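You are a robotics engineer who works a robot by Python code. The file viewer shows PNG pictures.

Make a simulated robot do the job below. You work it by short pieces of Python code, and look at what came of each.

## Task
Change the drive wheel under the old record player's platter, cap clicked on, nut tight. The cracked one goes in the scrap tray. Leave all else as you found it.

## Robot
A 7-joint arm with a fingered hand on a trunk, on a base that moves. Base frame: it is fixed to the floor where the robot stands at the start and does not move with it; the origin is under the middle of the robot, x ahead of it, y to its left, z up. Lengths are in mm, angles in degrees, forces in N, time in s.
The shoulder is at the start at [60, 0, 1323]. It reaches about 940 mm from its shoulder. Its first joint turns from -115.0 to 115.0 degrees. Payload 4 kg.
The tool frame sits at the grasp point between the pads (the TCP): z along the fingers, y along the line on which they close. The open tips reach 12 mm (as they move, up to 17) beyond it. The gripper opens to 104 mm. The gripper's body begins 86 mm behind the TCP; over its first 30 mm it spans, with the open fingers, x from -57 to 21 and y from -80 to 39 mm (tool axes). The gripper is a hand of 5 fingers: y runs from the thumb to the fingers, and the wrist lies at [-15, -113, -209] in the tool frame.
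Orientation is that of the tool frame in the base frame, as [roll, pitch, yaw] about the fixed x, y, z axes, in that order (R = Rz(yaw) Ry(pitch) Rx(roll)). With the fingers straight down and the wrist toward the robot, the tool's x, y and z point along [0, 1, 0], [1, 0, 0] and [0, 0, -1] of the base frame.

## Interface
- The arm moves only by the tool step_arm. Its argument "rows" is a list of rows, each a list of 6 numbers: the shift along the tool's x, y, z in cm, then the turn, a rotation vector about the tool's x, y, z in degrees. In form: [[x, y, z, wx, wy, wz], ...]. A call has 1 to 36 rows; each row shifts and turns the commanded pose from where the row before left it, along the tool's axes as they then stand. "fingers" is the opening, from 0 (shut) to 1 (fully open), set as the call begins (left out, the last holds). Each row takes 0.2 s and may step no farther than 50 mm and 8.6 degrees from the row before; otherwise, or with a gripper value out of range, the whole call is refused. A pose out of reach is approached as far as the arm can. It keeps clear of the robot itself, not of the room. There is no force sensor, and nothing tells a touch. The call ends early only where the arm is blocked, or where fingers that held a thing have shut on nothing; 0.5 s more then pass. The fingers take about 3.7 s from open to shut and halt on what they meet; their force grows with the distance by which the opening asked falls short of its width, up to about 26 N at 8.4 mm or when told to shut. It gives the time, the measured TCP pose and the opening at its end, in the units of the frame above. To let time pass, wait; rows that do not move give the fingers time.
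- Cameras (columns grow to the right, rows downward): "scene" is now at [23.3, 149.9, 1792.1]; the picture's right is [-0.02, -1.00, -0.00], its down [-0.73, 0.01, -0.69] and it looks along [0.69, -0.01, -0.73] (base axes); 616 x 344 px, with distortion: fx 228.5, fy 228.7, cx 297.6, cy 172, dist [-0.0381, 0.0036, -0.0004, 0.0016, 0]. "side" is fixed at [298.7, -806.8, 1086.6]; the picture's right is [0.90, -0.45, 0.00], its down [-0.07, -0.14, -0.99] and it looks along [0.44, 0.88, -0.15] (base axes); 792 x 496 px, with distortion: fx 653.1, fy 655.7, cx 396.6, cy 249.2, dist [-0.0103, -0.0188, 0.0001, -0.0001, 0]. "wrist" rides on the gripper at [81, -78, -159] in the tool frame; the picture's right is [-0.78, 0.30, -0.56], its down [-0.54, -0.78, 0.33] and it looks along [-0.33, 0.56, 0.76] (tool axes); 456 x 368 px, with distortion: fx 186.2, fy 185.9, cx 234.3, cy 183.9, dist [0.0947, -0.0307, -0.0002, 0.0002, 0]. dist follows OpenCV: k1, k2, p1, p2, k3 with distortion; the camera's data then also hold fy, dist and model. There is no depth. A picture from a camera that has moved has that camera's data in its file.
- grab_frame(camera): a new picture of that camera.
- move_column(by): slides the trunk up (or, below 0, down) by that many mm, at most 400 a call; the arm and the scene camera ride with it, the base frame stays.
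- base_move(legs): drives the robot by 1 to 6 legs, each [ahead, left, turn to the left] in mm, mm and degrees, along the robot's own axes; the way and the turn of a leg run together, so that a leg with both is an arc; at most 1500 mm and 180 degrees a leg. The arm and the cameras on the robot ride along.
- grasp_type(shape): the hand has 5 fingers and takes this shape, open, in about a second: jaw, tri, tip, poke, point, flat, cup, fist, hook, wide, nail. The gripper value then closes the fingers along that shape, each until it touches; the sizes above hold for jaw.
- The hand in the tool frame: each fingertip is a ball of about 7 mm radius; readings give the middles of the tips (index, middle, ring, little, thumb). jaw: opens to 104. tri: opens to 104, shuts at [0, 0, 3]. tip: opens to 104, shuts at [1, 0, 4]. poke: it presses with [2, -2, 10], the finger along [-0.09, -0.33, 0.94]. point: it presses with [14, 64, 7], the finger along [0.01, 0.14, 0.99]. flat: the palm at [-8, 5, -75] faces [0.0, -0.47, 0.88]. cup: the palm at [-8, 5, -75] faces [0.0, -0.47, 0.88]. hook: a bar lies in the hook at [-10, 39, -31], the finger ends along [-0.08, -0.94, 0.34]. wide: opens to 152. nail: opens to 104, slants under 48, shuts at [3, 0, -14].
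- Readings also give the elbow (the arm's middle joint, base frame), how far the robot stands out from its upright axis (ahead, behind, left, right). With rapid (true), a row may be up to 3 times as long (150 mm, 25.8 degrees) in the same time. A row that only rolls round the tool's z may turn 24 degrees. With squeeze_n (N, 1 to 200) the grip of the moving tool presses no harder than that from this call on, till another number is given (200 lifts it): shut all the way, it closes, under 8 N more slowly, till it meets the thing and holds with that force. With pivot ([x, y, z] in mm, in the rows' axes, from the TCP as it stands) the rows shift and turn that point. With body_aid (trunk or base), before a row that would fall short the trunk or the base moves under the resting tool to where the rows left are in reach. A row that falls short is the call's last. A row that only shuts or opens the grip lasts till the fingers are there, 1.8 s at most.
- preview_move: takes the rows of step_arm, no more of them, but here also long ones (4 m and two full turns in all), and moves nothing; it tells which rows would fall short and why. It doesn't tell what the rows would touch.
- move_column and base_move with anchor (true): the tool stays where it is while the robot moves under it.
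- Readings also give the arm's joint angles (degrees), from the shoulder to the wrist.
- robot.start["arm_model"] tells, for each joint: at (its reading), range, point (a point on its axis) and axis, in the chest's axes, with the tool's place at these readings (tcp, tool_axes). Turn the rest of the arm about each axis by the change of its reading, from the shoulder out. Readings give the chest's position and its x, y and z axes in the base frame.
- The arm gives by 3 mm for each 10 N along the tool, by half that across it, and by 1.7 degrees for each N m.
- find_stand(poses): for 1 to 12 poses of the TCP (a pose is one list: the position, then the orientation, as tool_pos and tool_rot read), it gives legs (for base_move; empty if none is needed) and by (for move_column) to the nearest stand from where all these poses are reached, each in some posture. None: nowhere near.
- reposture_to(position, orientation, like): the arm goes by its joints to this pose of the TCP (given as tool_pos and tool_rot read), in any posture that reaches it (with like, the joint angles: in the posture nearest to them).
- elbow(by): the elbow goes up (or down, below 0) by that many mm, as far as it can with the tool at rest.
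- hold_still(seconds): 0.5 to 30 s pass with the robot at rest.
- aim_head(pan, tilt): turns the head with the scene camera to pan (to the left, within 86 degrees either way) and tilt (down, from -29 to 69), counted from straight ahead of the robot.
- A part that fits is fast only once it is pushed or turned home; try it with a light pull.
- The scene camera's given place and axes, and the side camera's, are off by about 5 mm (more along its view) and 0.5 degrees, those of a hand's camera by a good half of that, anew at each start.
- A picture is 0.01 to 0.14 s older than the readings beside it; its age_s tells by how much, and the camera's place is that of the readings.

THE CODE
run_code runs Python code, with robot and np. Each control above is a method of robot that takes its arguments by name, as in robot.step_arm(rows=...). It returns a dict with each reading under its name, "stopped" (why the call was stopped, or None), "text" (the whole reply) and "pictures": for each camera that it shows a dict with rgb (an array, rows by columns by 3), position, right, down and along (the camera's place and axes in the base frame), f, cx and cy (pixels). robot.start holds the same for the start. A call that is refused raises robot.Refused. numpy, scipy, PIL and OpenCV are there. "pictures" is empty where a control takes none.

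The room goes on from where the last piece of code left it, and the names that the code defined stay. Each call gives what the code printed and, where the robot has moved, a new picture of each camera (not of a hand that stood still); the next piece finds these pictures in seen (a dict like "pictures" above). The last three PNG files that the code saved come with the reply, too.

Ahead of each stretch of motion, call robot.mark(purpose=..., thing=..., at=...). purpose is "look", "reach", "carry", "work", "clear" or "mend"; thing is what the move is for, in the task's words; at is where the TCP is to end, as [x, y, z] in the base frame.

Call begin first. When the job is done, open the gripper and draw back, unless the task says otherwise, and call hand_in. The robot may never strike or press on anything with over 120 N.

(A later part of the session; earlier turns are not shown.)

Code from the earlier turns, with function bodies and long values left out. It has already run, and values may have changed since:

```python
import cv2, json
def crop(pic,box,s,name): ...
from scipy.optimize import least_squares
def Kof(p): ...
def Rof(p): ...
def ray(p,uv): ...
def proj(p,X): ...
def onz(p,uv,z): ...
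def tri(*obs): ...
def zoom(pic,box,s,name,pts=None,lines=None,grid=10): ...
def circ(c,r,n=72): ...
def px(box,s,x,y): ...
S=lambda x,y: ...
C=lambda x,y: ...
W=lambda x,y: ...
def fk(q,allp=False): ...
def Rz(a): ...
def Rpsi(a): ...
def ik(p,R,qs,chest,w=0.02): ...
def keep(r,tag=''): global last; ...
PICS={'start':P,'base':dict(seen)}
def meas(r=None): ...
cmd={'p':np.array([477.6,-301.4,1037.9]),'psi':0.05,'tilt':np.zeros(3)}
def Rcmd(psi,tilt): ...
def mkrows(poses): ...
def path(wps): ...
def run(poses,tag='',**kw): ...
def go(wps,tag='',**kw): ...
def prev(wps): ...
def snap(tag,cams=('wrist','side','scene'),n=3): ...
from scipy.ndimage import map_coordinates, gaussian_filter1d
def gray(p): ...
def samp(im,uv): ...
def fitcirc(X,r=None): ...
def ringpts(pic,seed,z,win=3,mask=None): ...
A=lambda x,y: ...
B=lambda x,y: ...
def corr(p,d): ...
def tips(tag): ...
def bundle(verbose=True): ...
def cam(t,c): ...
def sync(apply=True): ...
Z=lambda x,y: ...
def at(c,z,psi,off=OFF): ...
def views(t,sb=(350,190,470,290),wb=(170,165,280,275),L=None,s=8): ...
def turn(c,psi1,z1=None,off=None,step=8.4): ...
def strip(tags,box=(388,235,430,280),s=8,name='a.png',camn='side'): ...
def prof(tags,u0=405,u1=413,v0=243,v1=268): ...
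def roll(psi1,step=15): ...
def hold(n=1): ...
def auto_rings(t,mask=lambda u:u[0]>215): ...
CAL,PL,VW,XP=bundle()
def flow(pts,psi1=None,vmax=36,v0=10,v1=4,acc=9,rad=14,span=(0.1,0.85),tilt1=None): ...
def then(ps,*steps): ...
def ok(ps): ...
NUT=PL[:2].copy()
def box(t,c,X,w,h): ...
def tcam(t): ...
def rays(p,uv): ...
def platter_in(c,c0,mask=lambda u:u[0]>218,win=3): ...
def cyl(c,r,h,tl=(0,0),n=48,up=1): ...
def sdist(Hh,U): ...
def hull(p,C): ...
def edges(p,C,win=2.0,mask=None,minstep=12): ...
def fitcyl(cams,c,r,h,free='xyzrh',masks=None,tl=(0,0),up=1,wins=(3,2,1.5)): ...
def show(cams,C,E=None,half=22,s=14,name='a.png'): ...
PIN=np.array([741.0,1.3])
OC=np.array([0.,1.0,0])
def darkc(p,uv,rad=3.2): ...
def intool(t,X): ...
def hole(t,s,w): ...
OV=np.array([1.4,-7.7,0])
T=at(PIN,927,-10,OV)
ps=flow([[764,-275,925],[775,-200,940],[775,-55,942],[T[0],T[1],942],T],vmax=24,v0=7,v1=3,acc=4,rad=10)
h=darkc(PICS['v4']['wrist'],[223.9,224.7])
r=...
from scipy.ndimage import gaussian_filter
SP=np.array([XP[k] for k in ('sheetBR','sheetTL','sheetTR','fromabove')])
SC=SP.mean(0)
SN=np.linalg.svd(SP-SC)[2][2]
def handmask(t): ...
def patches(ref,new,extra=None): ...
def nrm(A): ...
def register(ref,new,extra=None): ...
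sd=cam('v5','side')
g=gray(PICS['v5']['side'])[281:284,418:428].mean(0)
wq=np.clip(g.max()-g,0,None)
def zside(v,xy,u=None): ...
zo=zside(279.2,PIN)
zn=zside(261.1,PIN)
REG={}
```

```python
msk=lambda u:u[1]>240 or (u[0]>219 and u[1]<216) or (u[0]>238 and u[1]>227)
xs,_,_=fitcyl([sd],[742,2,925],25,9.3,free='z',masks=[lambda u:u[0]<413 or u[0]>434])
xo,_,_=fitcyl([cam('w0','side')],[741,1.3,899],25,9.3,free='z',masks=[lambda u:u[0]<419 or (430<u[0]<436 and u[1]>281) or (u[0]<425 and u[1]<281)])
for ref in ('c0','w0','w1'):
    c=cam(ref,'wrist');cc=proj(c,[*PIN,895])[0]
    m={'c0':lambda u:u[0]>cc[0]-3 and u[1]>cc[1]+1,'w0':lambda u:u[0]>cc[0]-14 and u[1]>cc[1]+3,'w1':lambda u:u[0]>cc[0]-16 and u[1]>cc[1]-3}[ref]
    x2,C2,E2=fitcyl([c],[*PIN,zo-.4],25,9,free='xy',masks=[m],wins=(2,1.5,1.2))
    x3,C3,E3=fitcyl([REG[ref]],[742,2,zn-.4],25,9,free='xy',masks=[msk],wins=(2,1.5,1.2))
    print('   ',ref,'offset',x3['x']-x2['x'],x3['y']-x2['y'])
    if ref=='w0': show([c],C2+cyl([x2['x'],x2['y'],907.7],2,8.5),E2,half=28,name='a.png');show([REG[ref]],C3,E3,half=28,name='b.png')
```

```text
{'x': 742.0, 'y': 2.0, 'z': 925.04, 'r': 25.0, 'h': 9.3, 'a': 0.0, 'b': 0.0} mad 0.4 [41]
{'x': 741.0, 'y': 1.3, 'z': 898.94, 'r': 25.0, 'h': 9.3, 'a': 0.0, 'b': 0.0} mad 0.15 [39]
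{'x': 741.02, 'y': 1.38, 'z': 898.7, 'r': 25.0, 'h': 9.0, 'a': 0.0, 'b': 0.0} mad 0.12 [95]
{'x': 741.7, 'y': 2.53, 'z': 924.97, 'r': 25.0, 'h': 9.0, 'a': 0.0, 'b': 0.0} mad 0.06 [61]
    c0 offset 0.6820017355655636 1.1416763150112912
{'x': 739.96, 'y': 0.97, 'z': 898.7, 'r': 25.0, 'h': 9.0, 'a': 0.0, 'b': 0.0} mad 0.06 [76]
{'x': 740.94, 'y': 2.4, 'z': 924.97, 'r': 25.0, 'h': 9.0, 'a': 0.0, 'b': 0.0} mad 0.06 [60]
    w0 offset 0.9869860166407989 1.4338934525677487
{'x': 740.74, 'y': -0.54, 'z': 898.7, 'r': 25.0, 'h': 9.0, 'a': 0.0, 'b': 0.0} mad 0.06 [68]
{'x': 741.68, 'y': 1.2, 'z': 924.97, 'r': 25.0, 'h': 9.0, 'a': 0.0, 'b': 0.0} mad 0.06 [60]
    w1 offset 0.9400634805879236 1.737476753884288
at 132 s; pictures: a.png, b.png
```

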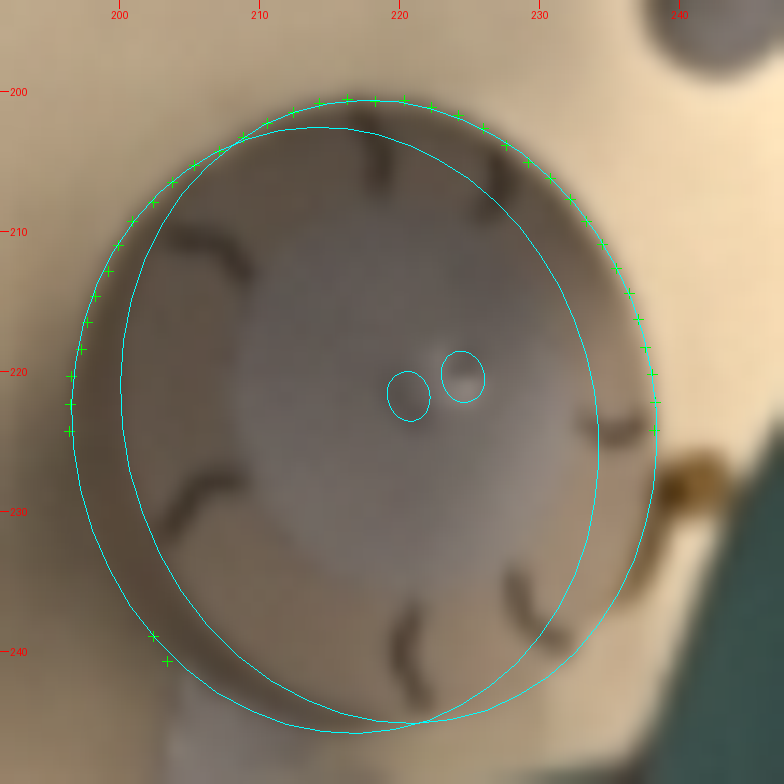

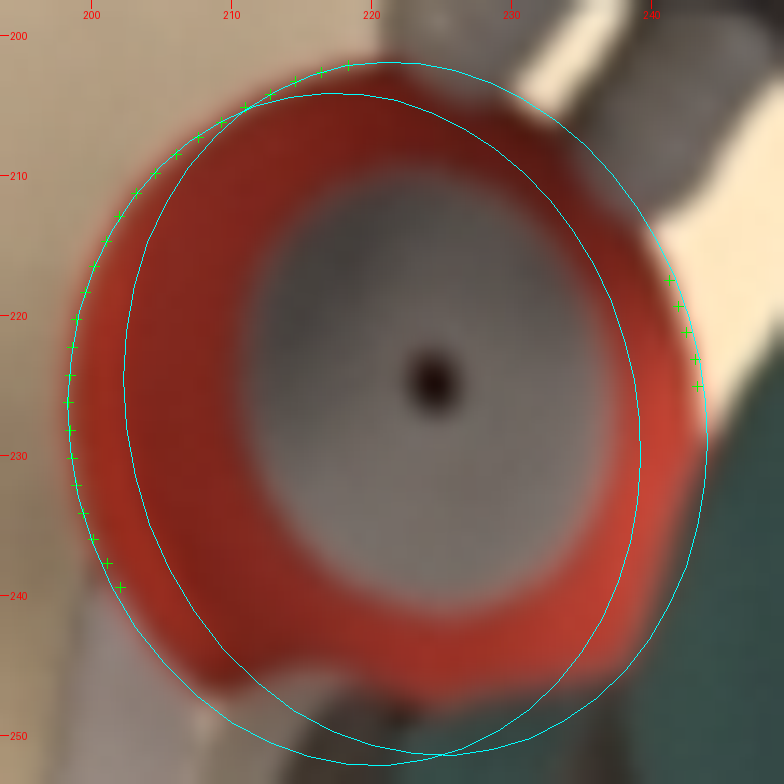

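```python
r=go([(cmd['p']+[-1.05,-1.45,-6],None,3)],'v6');snap('v6',n=1)
def wheeloff(t,z0):
    xs,_,_=fitcyl([cam(t,'side')],[741,1.3,z0],25,9.3,free='z',masks=[lambda u:u[0]<413 or u[0]>434 or 420<u[0]<426])
    n=register('w0',t);x3,C3,E3=fitcyl([n],[740.2,1.2,xs['z']-.07],25,9,free='xy',masks=[msk],wins=(2,1.5,1.2))
    print('offset',x3['x']-739.96,x3['y']-.97,'hole px',darkc(n,[224.5,224.8]));return xs
xs=wheeloff('v6',919)
print(gray(PICS['v6']['side'])[262:269,419:428].round())
strip(['v5','v6'],box=(405,250,445,296),s=16,name='b.png')
```

```text
v6 t 133.0 stop None pos [749.9, -2.5, 921.3] rot [179.3, 0.0, 79.8] w 37.1 q [23.7, 73.6, 30.9, 93.5, 41.3, -32.2, -58.4]
   err [2.61 0.37 0.3 ] [ 0.04  0.2  -0.2 ] tips [[8.9, 21.2, 5.4], [-8.7, 19.7, 3.8], [0.9, -36.7, 3.6]] chest z 1324.7
{'x': 741.0, 'y': 1.3, 'z': 918.49, 'r': 25.0, 'h': 9.3, 'a': 0.0, 'b': 0.0} mad 0.88 [30]
v6 n 24 149 d [-0.24  0.67 -0.33 -0.05 -0.07  0.03] med 0.049
{'x': 740.32, 'y': 0.8, 'z': 918.42, 'r': 25.0, 'h': 9.0, 'a': 0.0, 'b': 0.0} mad 0.11 [60]
offset 0.3635791240319577 -0.16762001577175456 hole px [224.47 224.79]
[[101. 107. 104. 105. 106. 104. 104. 100.  97.]
 [ 98.  99. 103. 104. 102. 102.  99.  96.  97.]
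 [110. 108. 122. 120. 120. 110. 110. 109. 109.]
 [148. 148. 143. 124. 123. 131. 148. 145. 148.]
 [149. 150. 146. 131. 123. 139. 148. 146. 147.]
 [160. 157. 158. 157. 158. 157. 155. 158. 156.]
 [ 97.  93.  95. 100. 104. 109. 114. 107.  97.]]
at 133 s; pictures: scene, wrist, side, b.png
```

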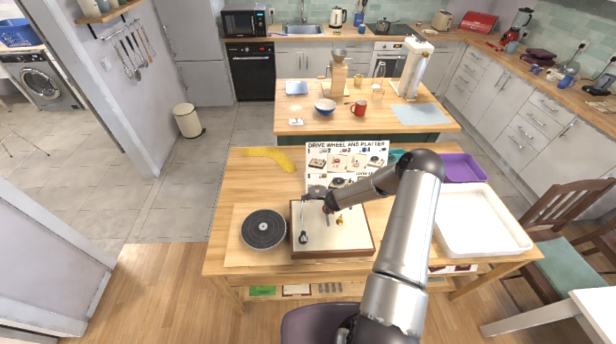

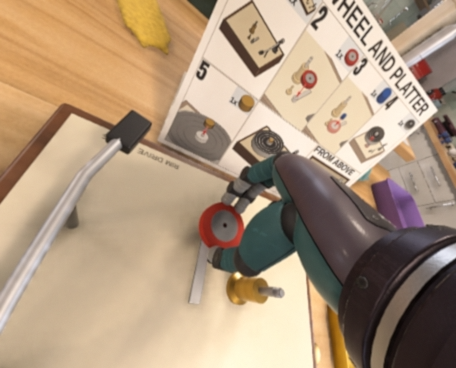

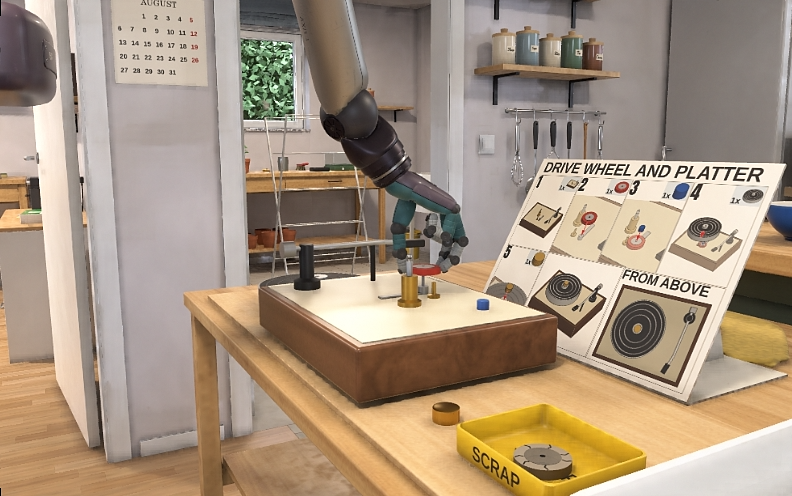

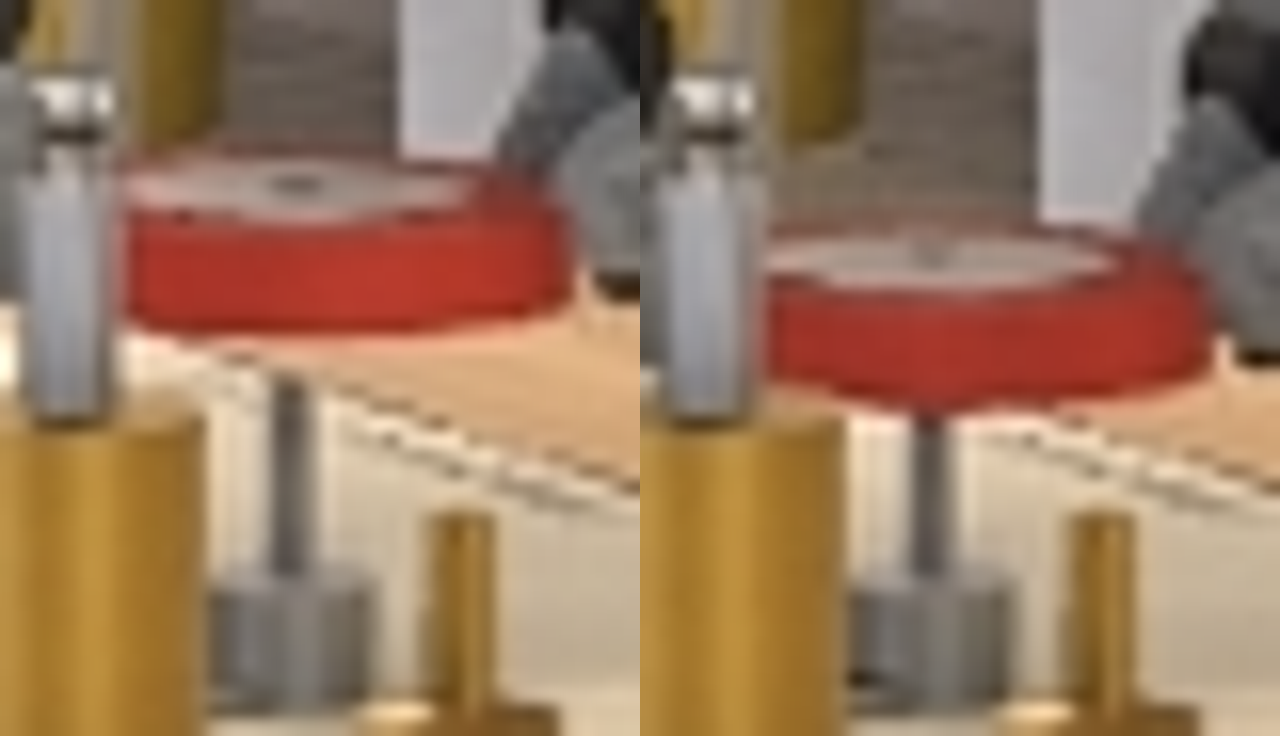

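```python
r=go([(cmd['p']+[-.25,0,-1],None,1.5),(cmd['p']+[-.25,0,-7],None,1.5)],'v7');snap('v7',n=1)
print(gray(PICS['v7']['side'])[266:274,419:428].round(),darkc(PICS['v7']['wrist'],[224.5,224.8]))
strip(['v6','v7'],box=(405,250,445,296),s=16,name='b.png');strip(['v6','v7'],box=(190,180,260,265),s=8,name='c.png',camn='wrist')
```

```text
v7 t 134.2 stop None pos [748.7, -1.8, 915.3] rot [179.3, 0.1, 79.7] w 37.1 q [23.6, 74.6, 30.8, 92.9, 40.5, -32.4, -58.0]
   err [1.66 1.07 1.3 ] [-0.06  0.21 -0.3 ] tips [[8.9, 21.2, 5.4], [-8.7, 19.7, 3.8], [0.9, -36.7, 3.6]] chest z 1324.7
[[126. 126. 125. 125. 122. 124. 121. 116. 122.]
 [120. 121. 125. 129. 136. 144. 151. 151. 156.]
 [119. 118. 118. 116. 115. 114. 111. 112. 100.]
 [160. 158. 159. 157. 157. 156. 154. 154. 155.]
 [157. 155. 155. 155. 152. 153. 152. 150. 150.]
 [164. 164. 163. 161. 160. 157. 156. 155. 156.]
 [ 90.  91. 102. 106. 107. 116. 121. 113. 107.]
 [ 90.  89.  91.  90.  90.  92.  92.  93.  96.]] [224.49 224.87]
at 134 s; pictures: scene, wrist, side, b.png, c.png
```

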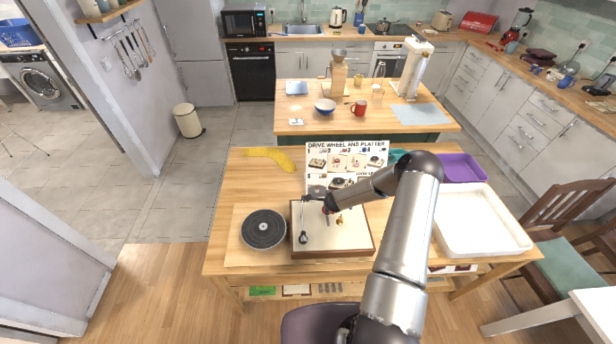

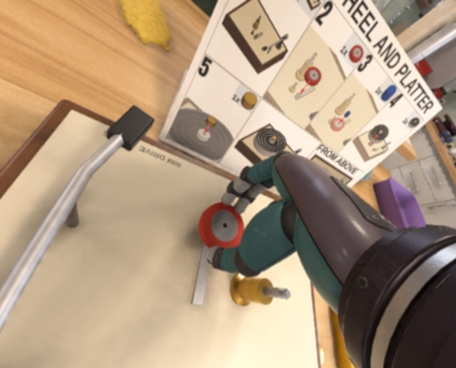

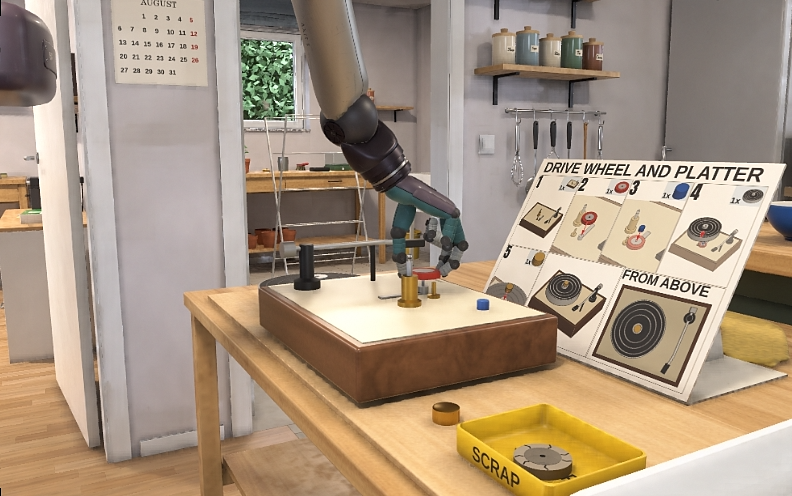

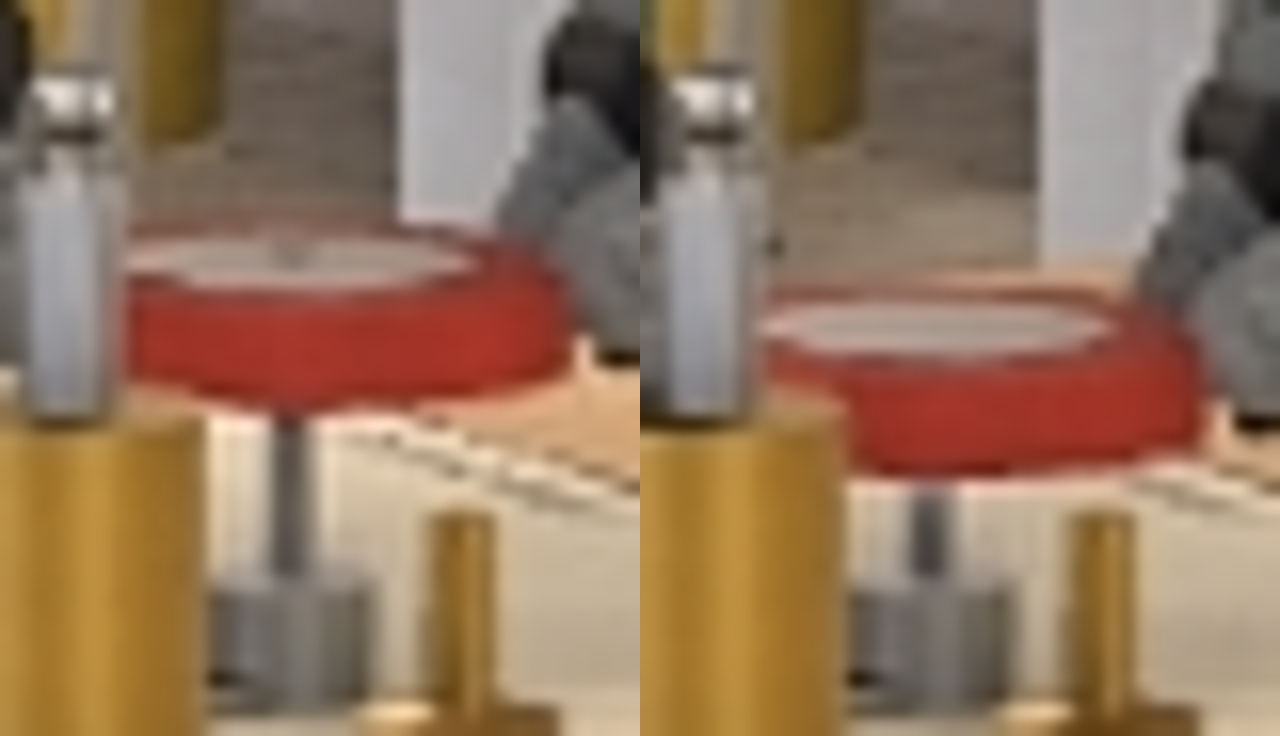

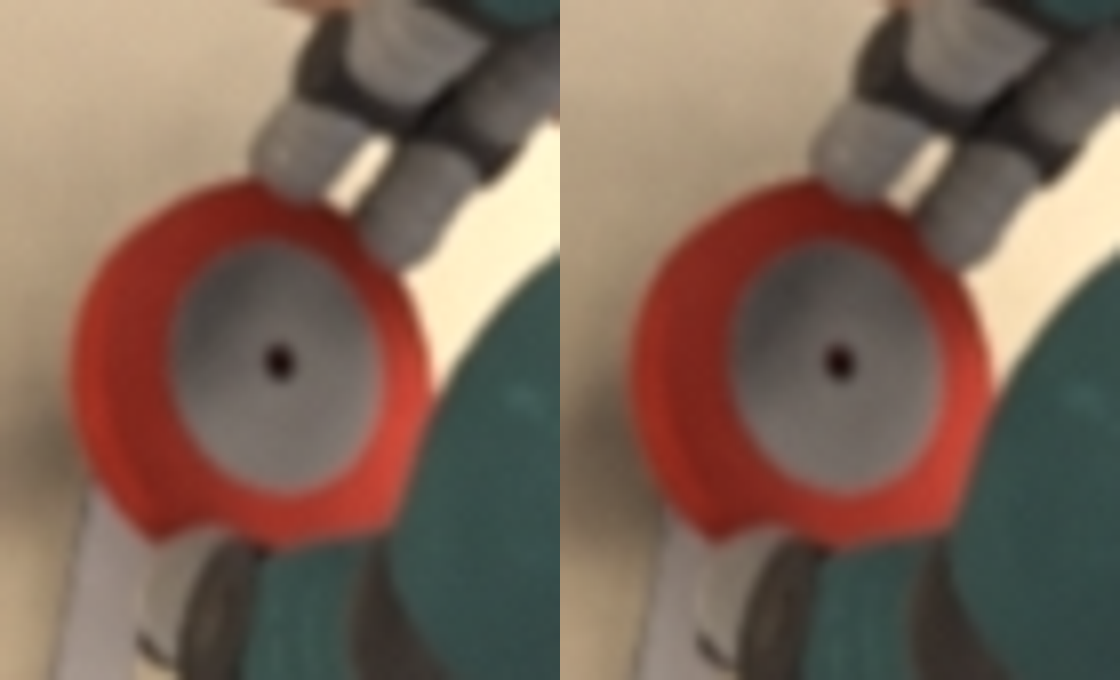

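```python
r=go([(cmd['p']+[0,0,-15],None,2.5)],'v8');snap('v8',n=1)
strip(['w1','v8'],box=(405,250,445,296),s=16,name='b.png');strip(['v7','v8'],box=(190,180,260,265),s=8,name='c.png',camn='wrist')
```

```text
v8 t 136.1 stop None pos [749.1, -2.5, 900.3] rot [179.1, -0.1, 79.7] w 37.4 q [23.4, 76.8, 30.5, 91.3, 38.8, -32.7, -57.1]
   err [2.06 0.37 1.3 ] [ 0.1  -0.02 -0.3 ] tips [[8.9, 20.2, 4.2], [-8.2, 19.9, 3.7], [0.5, -38.3, 3.2]] chest z 1324.4
at 136 s; pictures: scene, wrist, side, b.png, c.png
```

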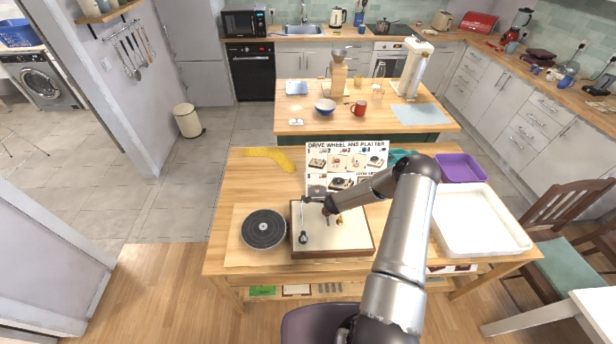

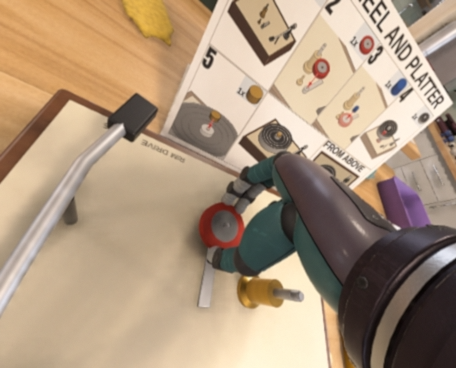

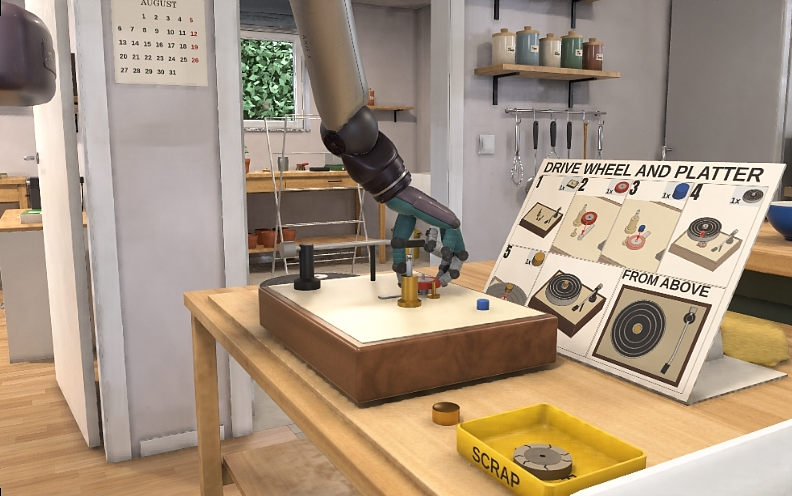

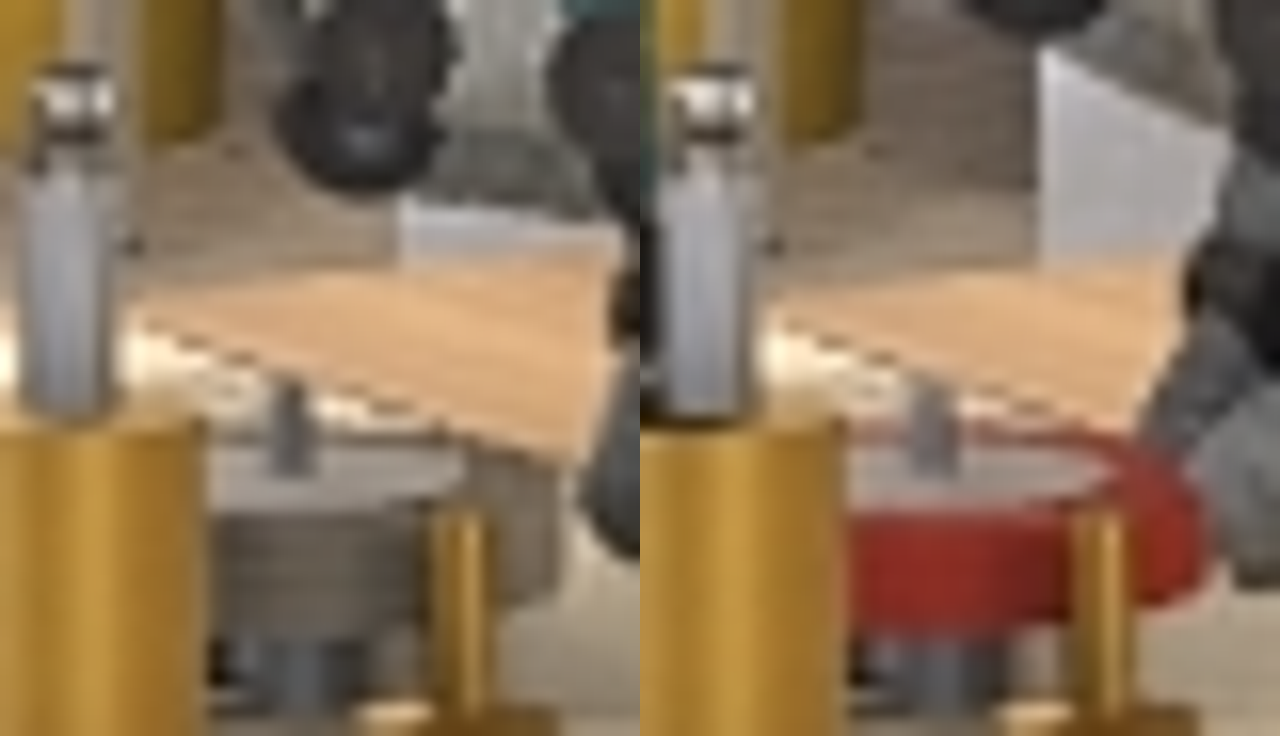

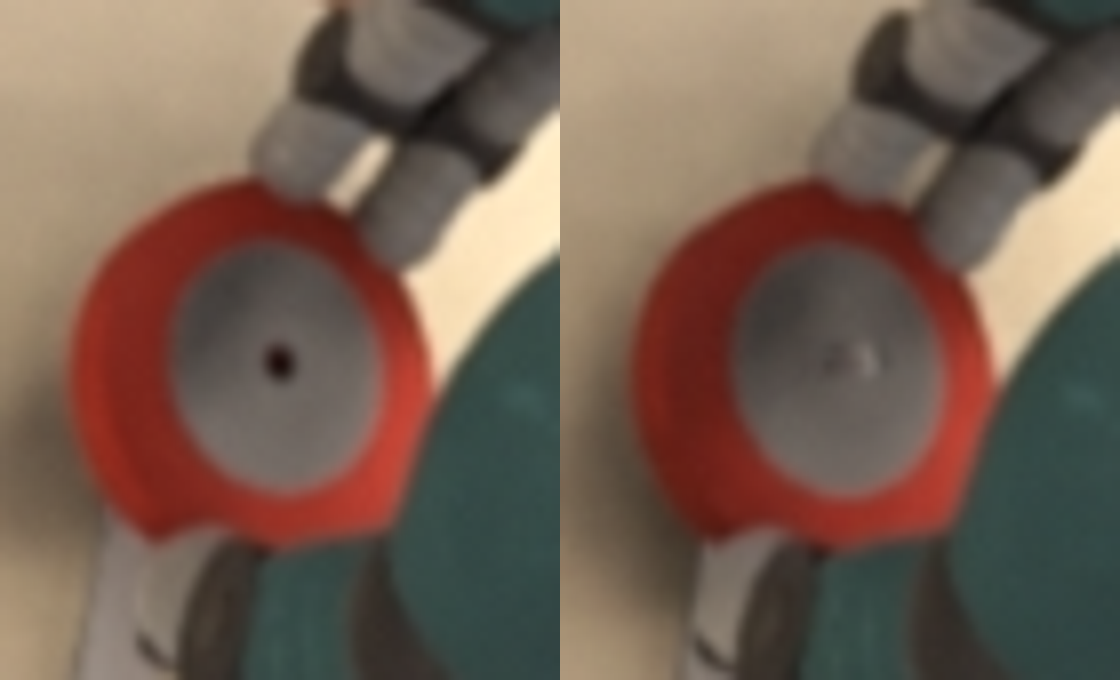

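```python
cs=[cam('v8','side'),cam('c6','wrist')]
x,C1,E=fitcyl(cs,[766.5,-114.5,891],7.5,12,free='xyzrh',masks=[None,lambda u:u[1]>222])
CP=np.array([x['x'],x['y']])
robot.mark(purpose='clear',thing='new drive wheel',at=[748,-2,900])
r=run(hold(),'v9',fingers=0.72);snap('v9',n=1);sync()
robot.mark(purpose='reach',thing='cap',at=[*CP,892])
T=at(CP,905,-10,OC)
ps=flow([[cmd['p'][0],cmd['p'][1],942],[772,-55,945],[T[0],T[1],940],T],vmax=26,v0=6,v1=4,acc=5,rad=8,tilt1=[0,0,0])
r=run(ok(ps[:3]),'v10');snap('v10',n=1)
r=run(ps[3:],'k0',fingers=0.30,squeeze_n=200);snap('k0',n=1);sync(False)
cs=[cam('k0','side'),cam('k0','wrist')]
x,C1,E=fitcyl(cs,[*CP,x['z']],x['r'],x['h'],free='xyzrh',masks=[None,lambda u:u[1]>226]);show(cs,C1,E);print(intool('k0',[x['x'],x['y'],x['z']]))
zoom(cam('v10','wrist'),(150,160,280,290),8,'b.png')
```

```text
{'x': 765.59, 'y': -115.41, 'z': 890.64, 'r': 7.62, 'h': 11.48, 'a': 0.0, 'b': 0.0} mad 0.17 [43, 35]
v9 t 137.6 stop None pos [749.4, -1.5, 898.9] rot [179.3, -0.1, 79.7] w 75.6 q [23.4, 77.0, 30.5, 91.3, 38.6, -32.8, -57.0]
   err [ 2.36  1.37 -0.1 ] [ 0.13  0.18 -0.3 ] tips [[8.3, 45.4, 4.1], [-9.0, 44.2, 4.7], [0.1, -44.8, 3.5]] chest z 1323.5
sync [1.42 0.4  0.13] [0.18 0.28 0.4 ]
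v10 t 138.8 stop None pos [748.3, -2.7, 935.8] rot [179.3, -0.1, 79.8] w 75.5 q [23.6, 71.2, 30.7, 94.6, 43.2, -31.4, -59.2]
   err [-0.82  1.23 -1.04] [ 0.11  0.06 -0.2 ] tips [[8.3, 45.4, 4.1], [-9.0, 44.2, 4.7], [0.1, -44.8, 3.5]] chest z 1326.1
k0 t 140.8 stop None pos [764.3, -114.9, 904.8] rot [-180.0, 0.0, 79.8] w 30.0 q [33.1, 75.9, 27.0, 85.3, 37.0, -19.6, -63.5]
   err [-0.31  0.33 -0.2 ] [ 0.   0.  -0.2] tips [[8.1, 21.6, 3.3], [-9.0, 21.6, 2.8], [-0.2, -22.4, 2.4]] chest z 1325.0
sync [ 0.14 -0.2  -0.6 ] [0.33 0.31 0.52]
{'x': 765.55, 'y': -116.39, 'z': 890.93, 'r': 7.95, 'h': 11.28, 'a': 0.0, 'b': 0.0} mad 0.13 [44, 34]
[-0.72  0.2  15.13]
at 141 s; pictures: scene, wrist, side, a.png, b.png
```

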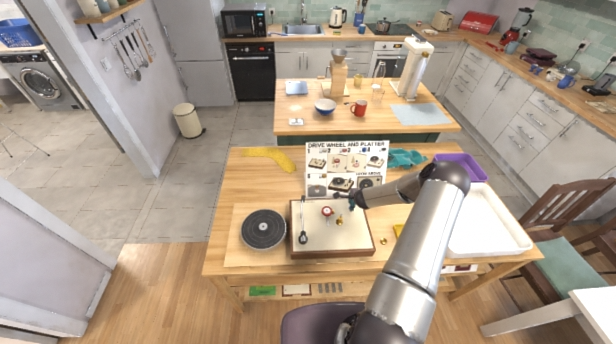

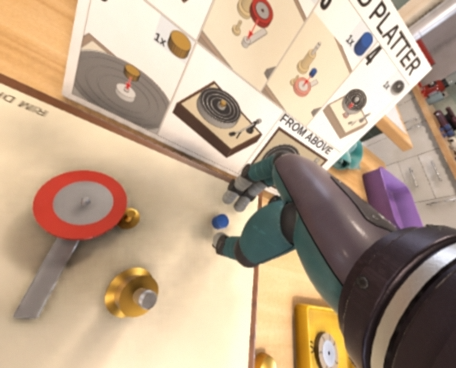

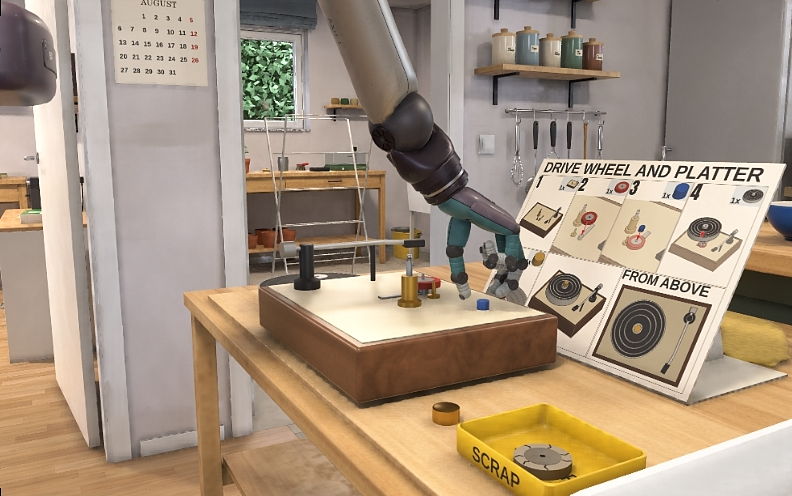

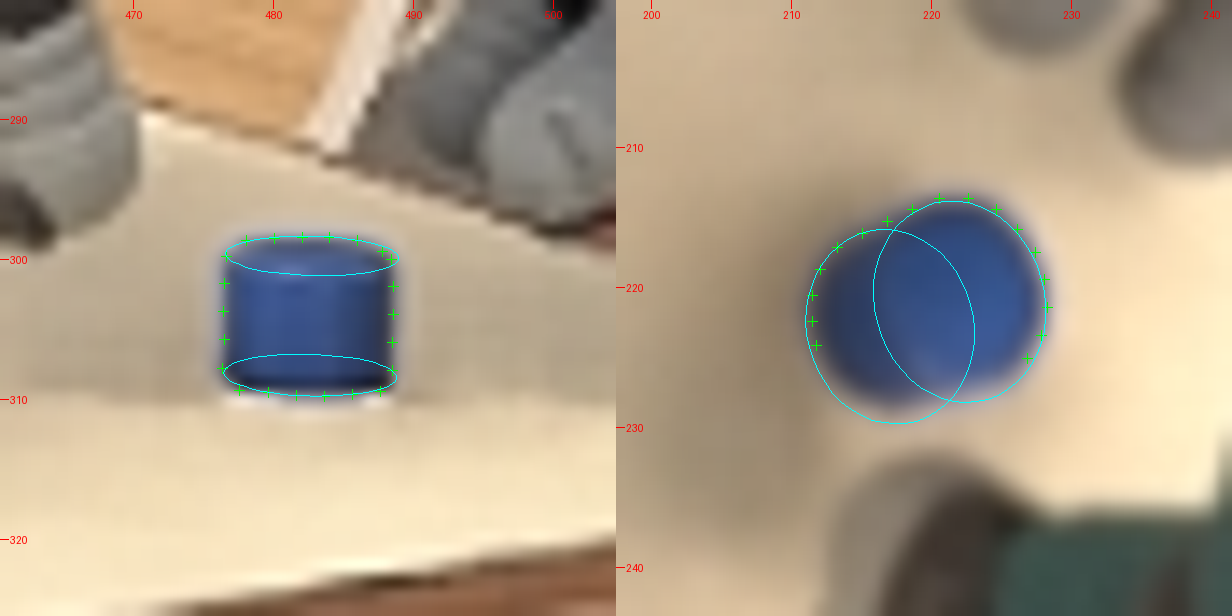

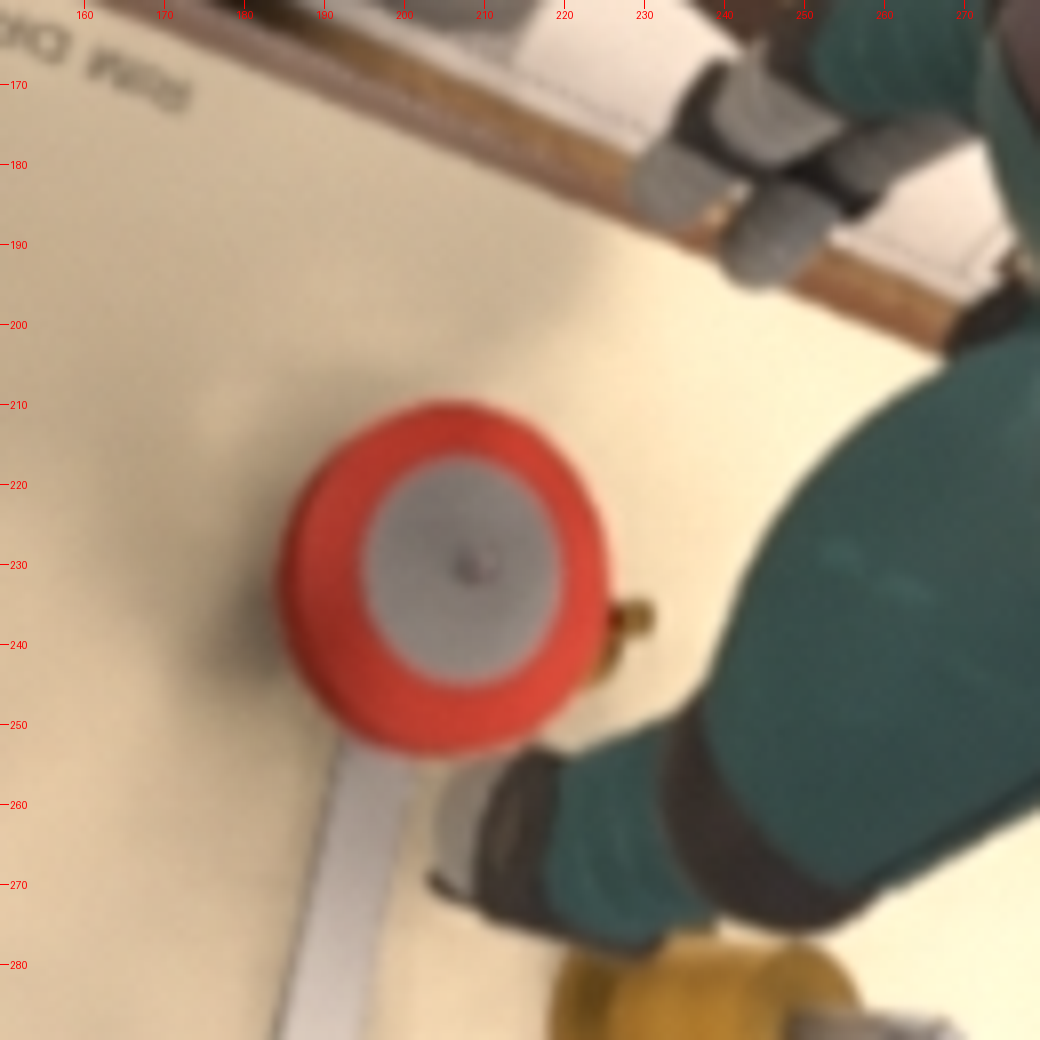

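```python
r=run(flow([cmd['p']+Rpsi(-10)@[-.5,-.2,14.2]],v0=6,v1=2,acc=3,rad=0),'k1');snap('k1',n=1)
r=run(hold(2),'k2',fingers=0.0,squeeze_n=12);snap('k2',n=1)
robot.mark(purpose='carry',thing='cap',at=[*PIN,912])
r=go([(cmd['p']+[0,0,12],None,6)],'k3');snap('k3',n=1)
strip(['k1','k2','k3'],box=(460,275,508,318),s=9,name='b.png');strip(['k1','k2','k3'],box=(205,190,253,245),s=9,name='c.png',camn='wrist')
```

```text
k1 t 141.7 stop None pos [763.2, -116.3, 890.9] rot [-179.9, 0.0, 79.9] w 30.1 q [34.0, 78.3, 28.1, 83.9, 36.3, -20.4, -64.8]
   err [-1.12 -0.61  0.1 ] [ 0.02  0.1  -0.1 ] tips [[8.1, 21.6, 3.3], [-9.0, 21.6, 2.8], [-0.2, -23.6, 2.6]] chest z 1323.5
k2 t 143.8 stop None pos [763.3, -115.8, 890.7] rot [-179.9, 0.0, 79.9] w 6.3 q [34.0, 78.4, 28.1, 83.9, 36.3, -20.4, -64.8]
   err [-1.02 -0.11 -0.1 ] [ 0.02  0.1  -0.1 ] tips [[8.4, 9.9, 3.8], [-8.4, 10.2, 3.0], [0.0, -11.4, 2.9]] chest z 1323.5
k3 t 144.7 stop None pos [764.3, -116.5, 902.9] rot [-180.0, 0.0, 79.9] w 6.3 q [33.7, 76.4, 27.6, 85.1, 37.4, -19.9, -64.7]
   err [-0.02 -0.81  0.1 ] [ 0.   0.  -0.1] tips [[8.4, 9.9, 3.8], [-8.4, 10.2, 3.0], [0.0, -11.4, 2.9]] chest z 1323.5
at 145 s; pictures: scene, wrist, side, b.png, c.png
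```

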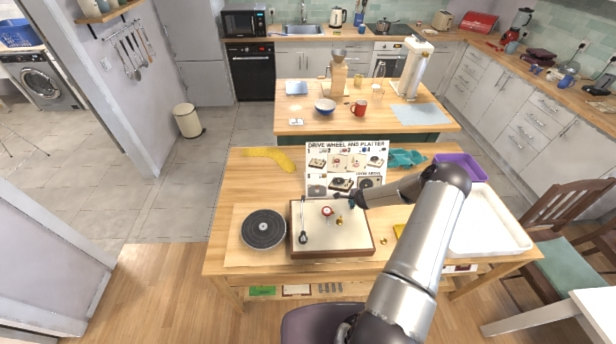

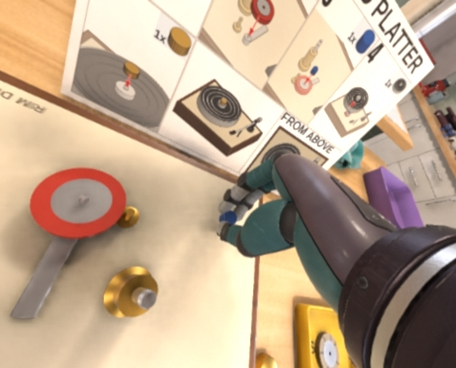

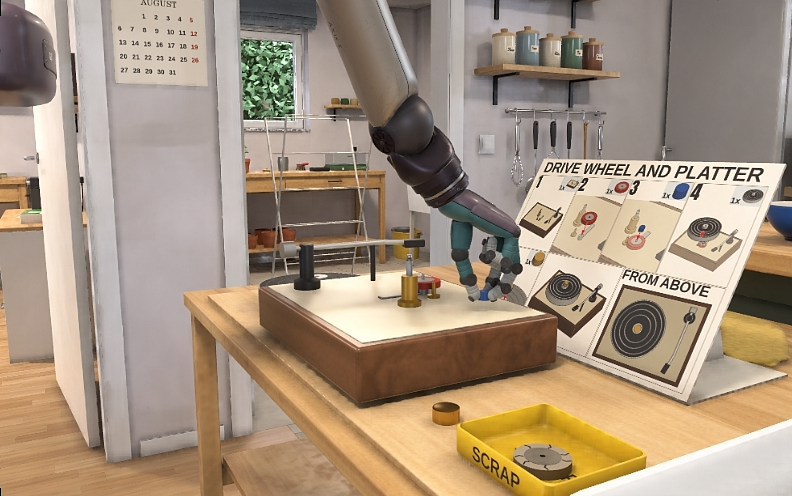

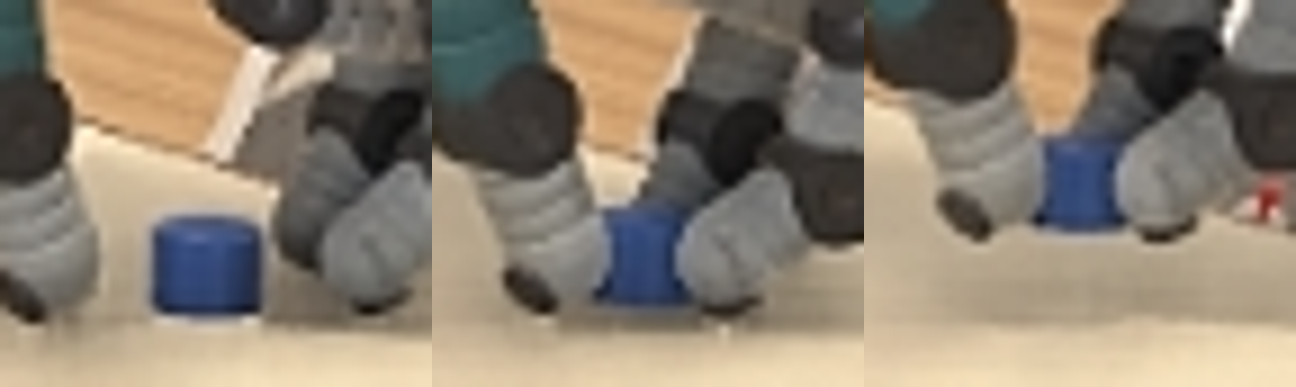

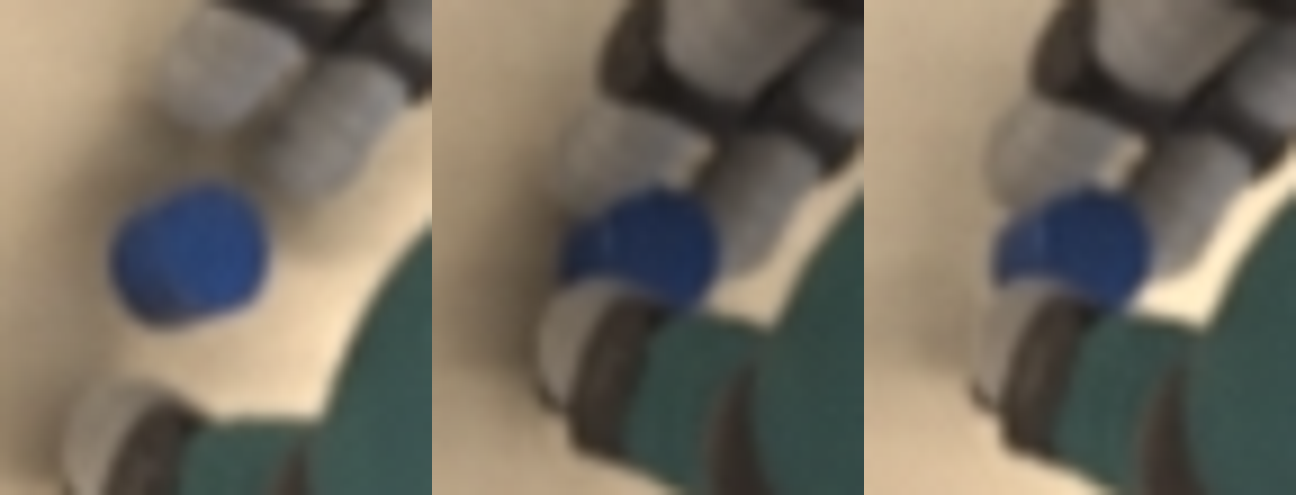

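```python
T=at(PIN+[-.3,-.3],922,-10,np.array([-.6,.3,0]))
ps=flow([[766,-115,936],[762,-50,940],[T[0],T[1],938],T],vmax=24,v0=7,v1=2,acc=4,rad=7)
r=run(ok(ps),'k4');snap('k4',n=1)
strip(['c0','c3','k4'],box=(408,252,440,290),s=14,name='b.png');strip(['c2','k3','k4'],box=(212,198,244,236),s=14,name='c.png',camn='wrist')
```

```text
k4 t 147.7 stop None pos [740.5, 2.2, 922.3] rot [-179.9, 0.1, 79.9] w 5.8 q [23.1, 73.0, 30.4, 94.6, 42.0, -32.3, -58.0]
   err [-0.01  0.56  0.3 ] [-0.08  0.12 -0.1 ] tips [[8.1, 8.6, 4.3], [-9.4, 10.6, 4.5], [-1.0, -11.8, 3.6]] chest z 1325.2
at 148 s; pictures: scene, wrist, side, b.png, c.png
```

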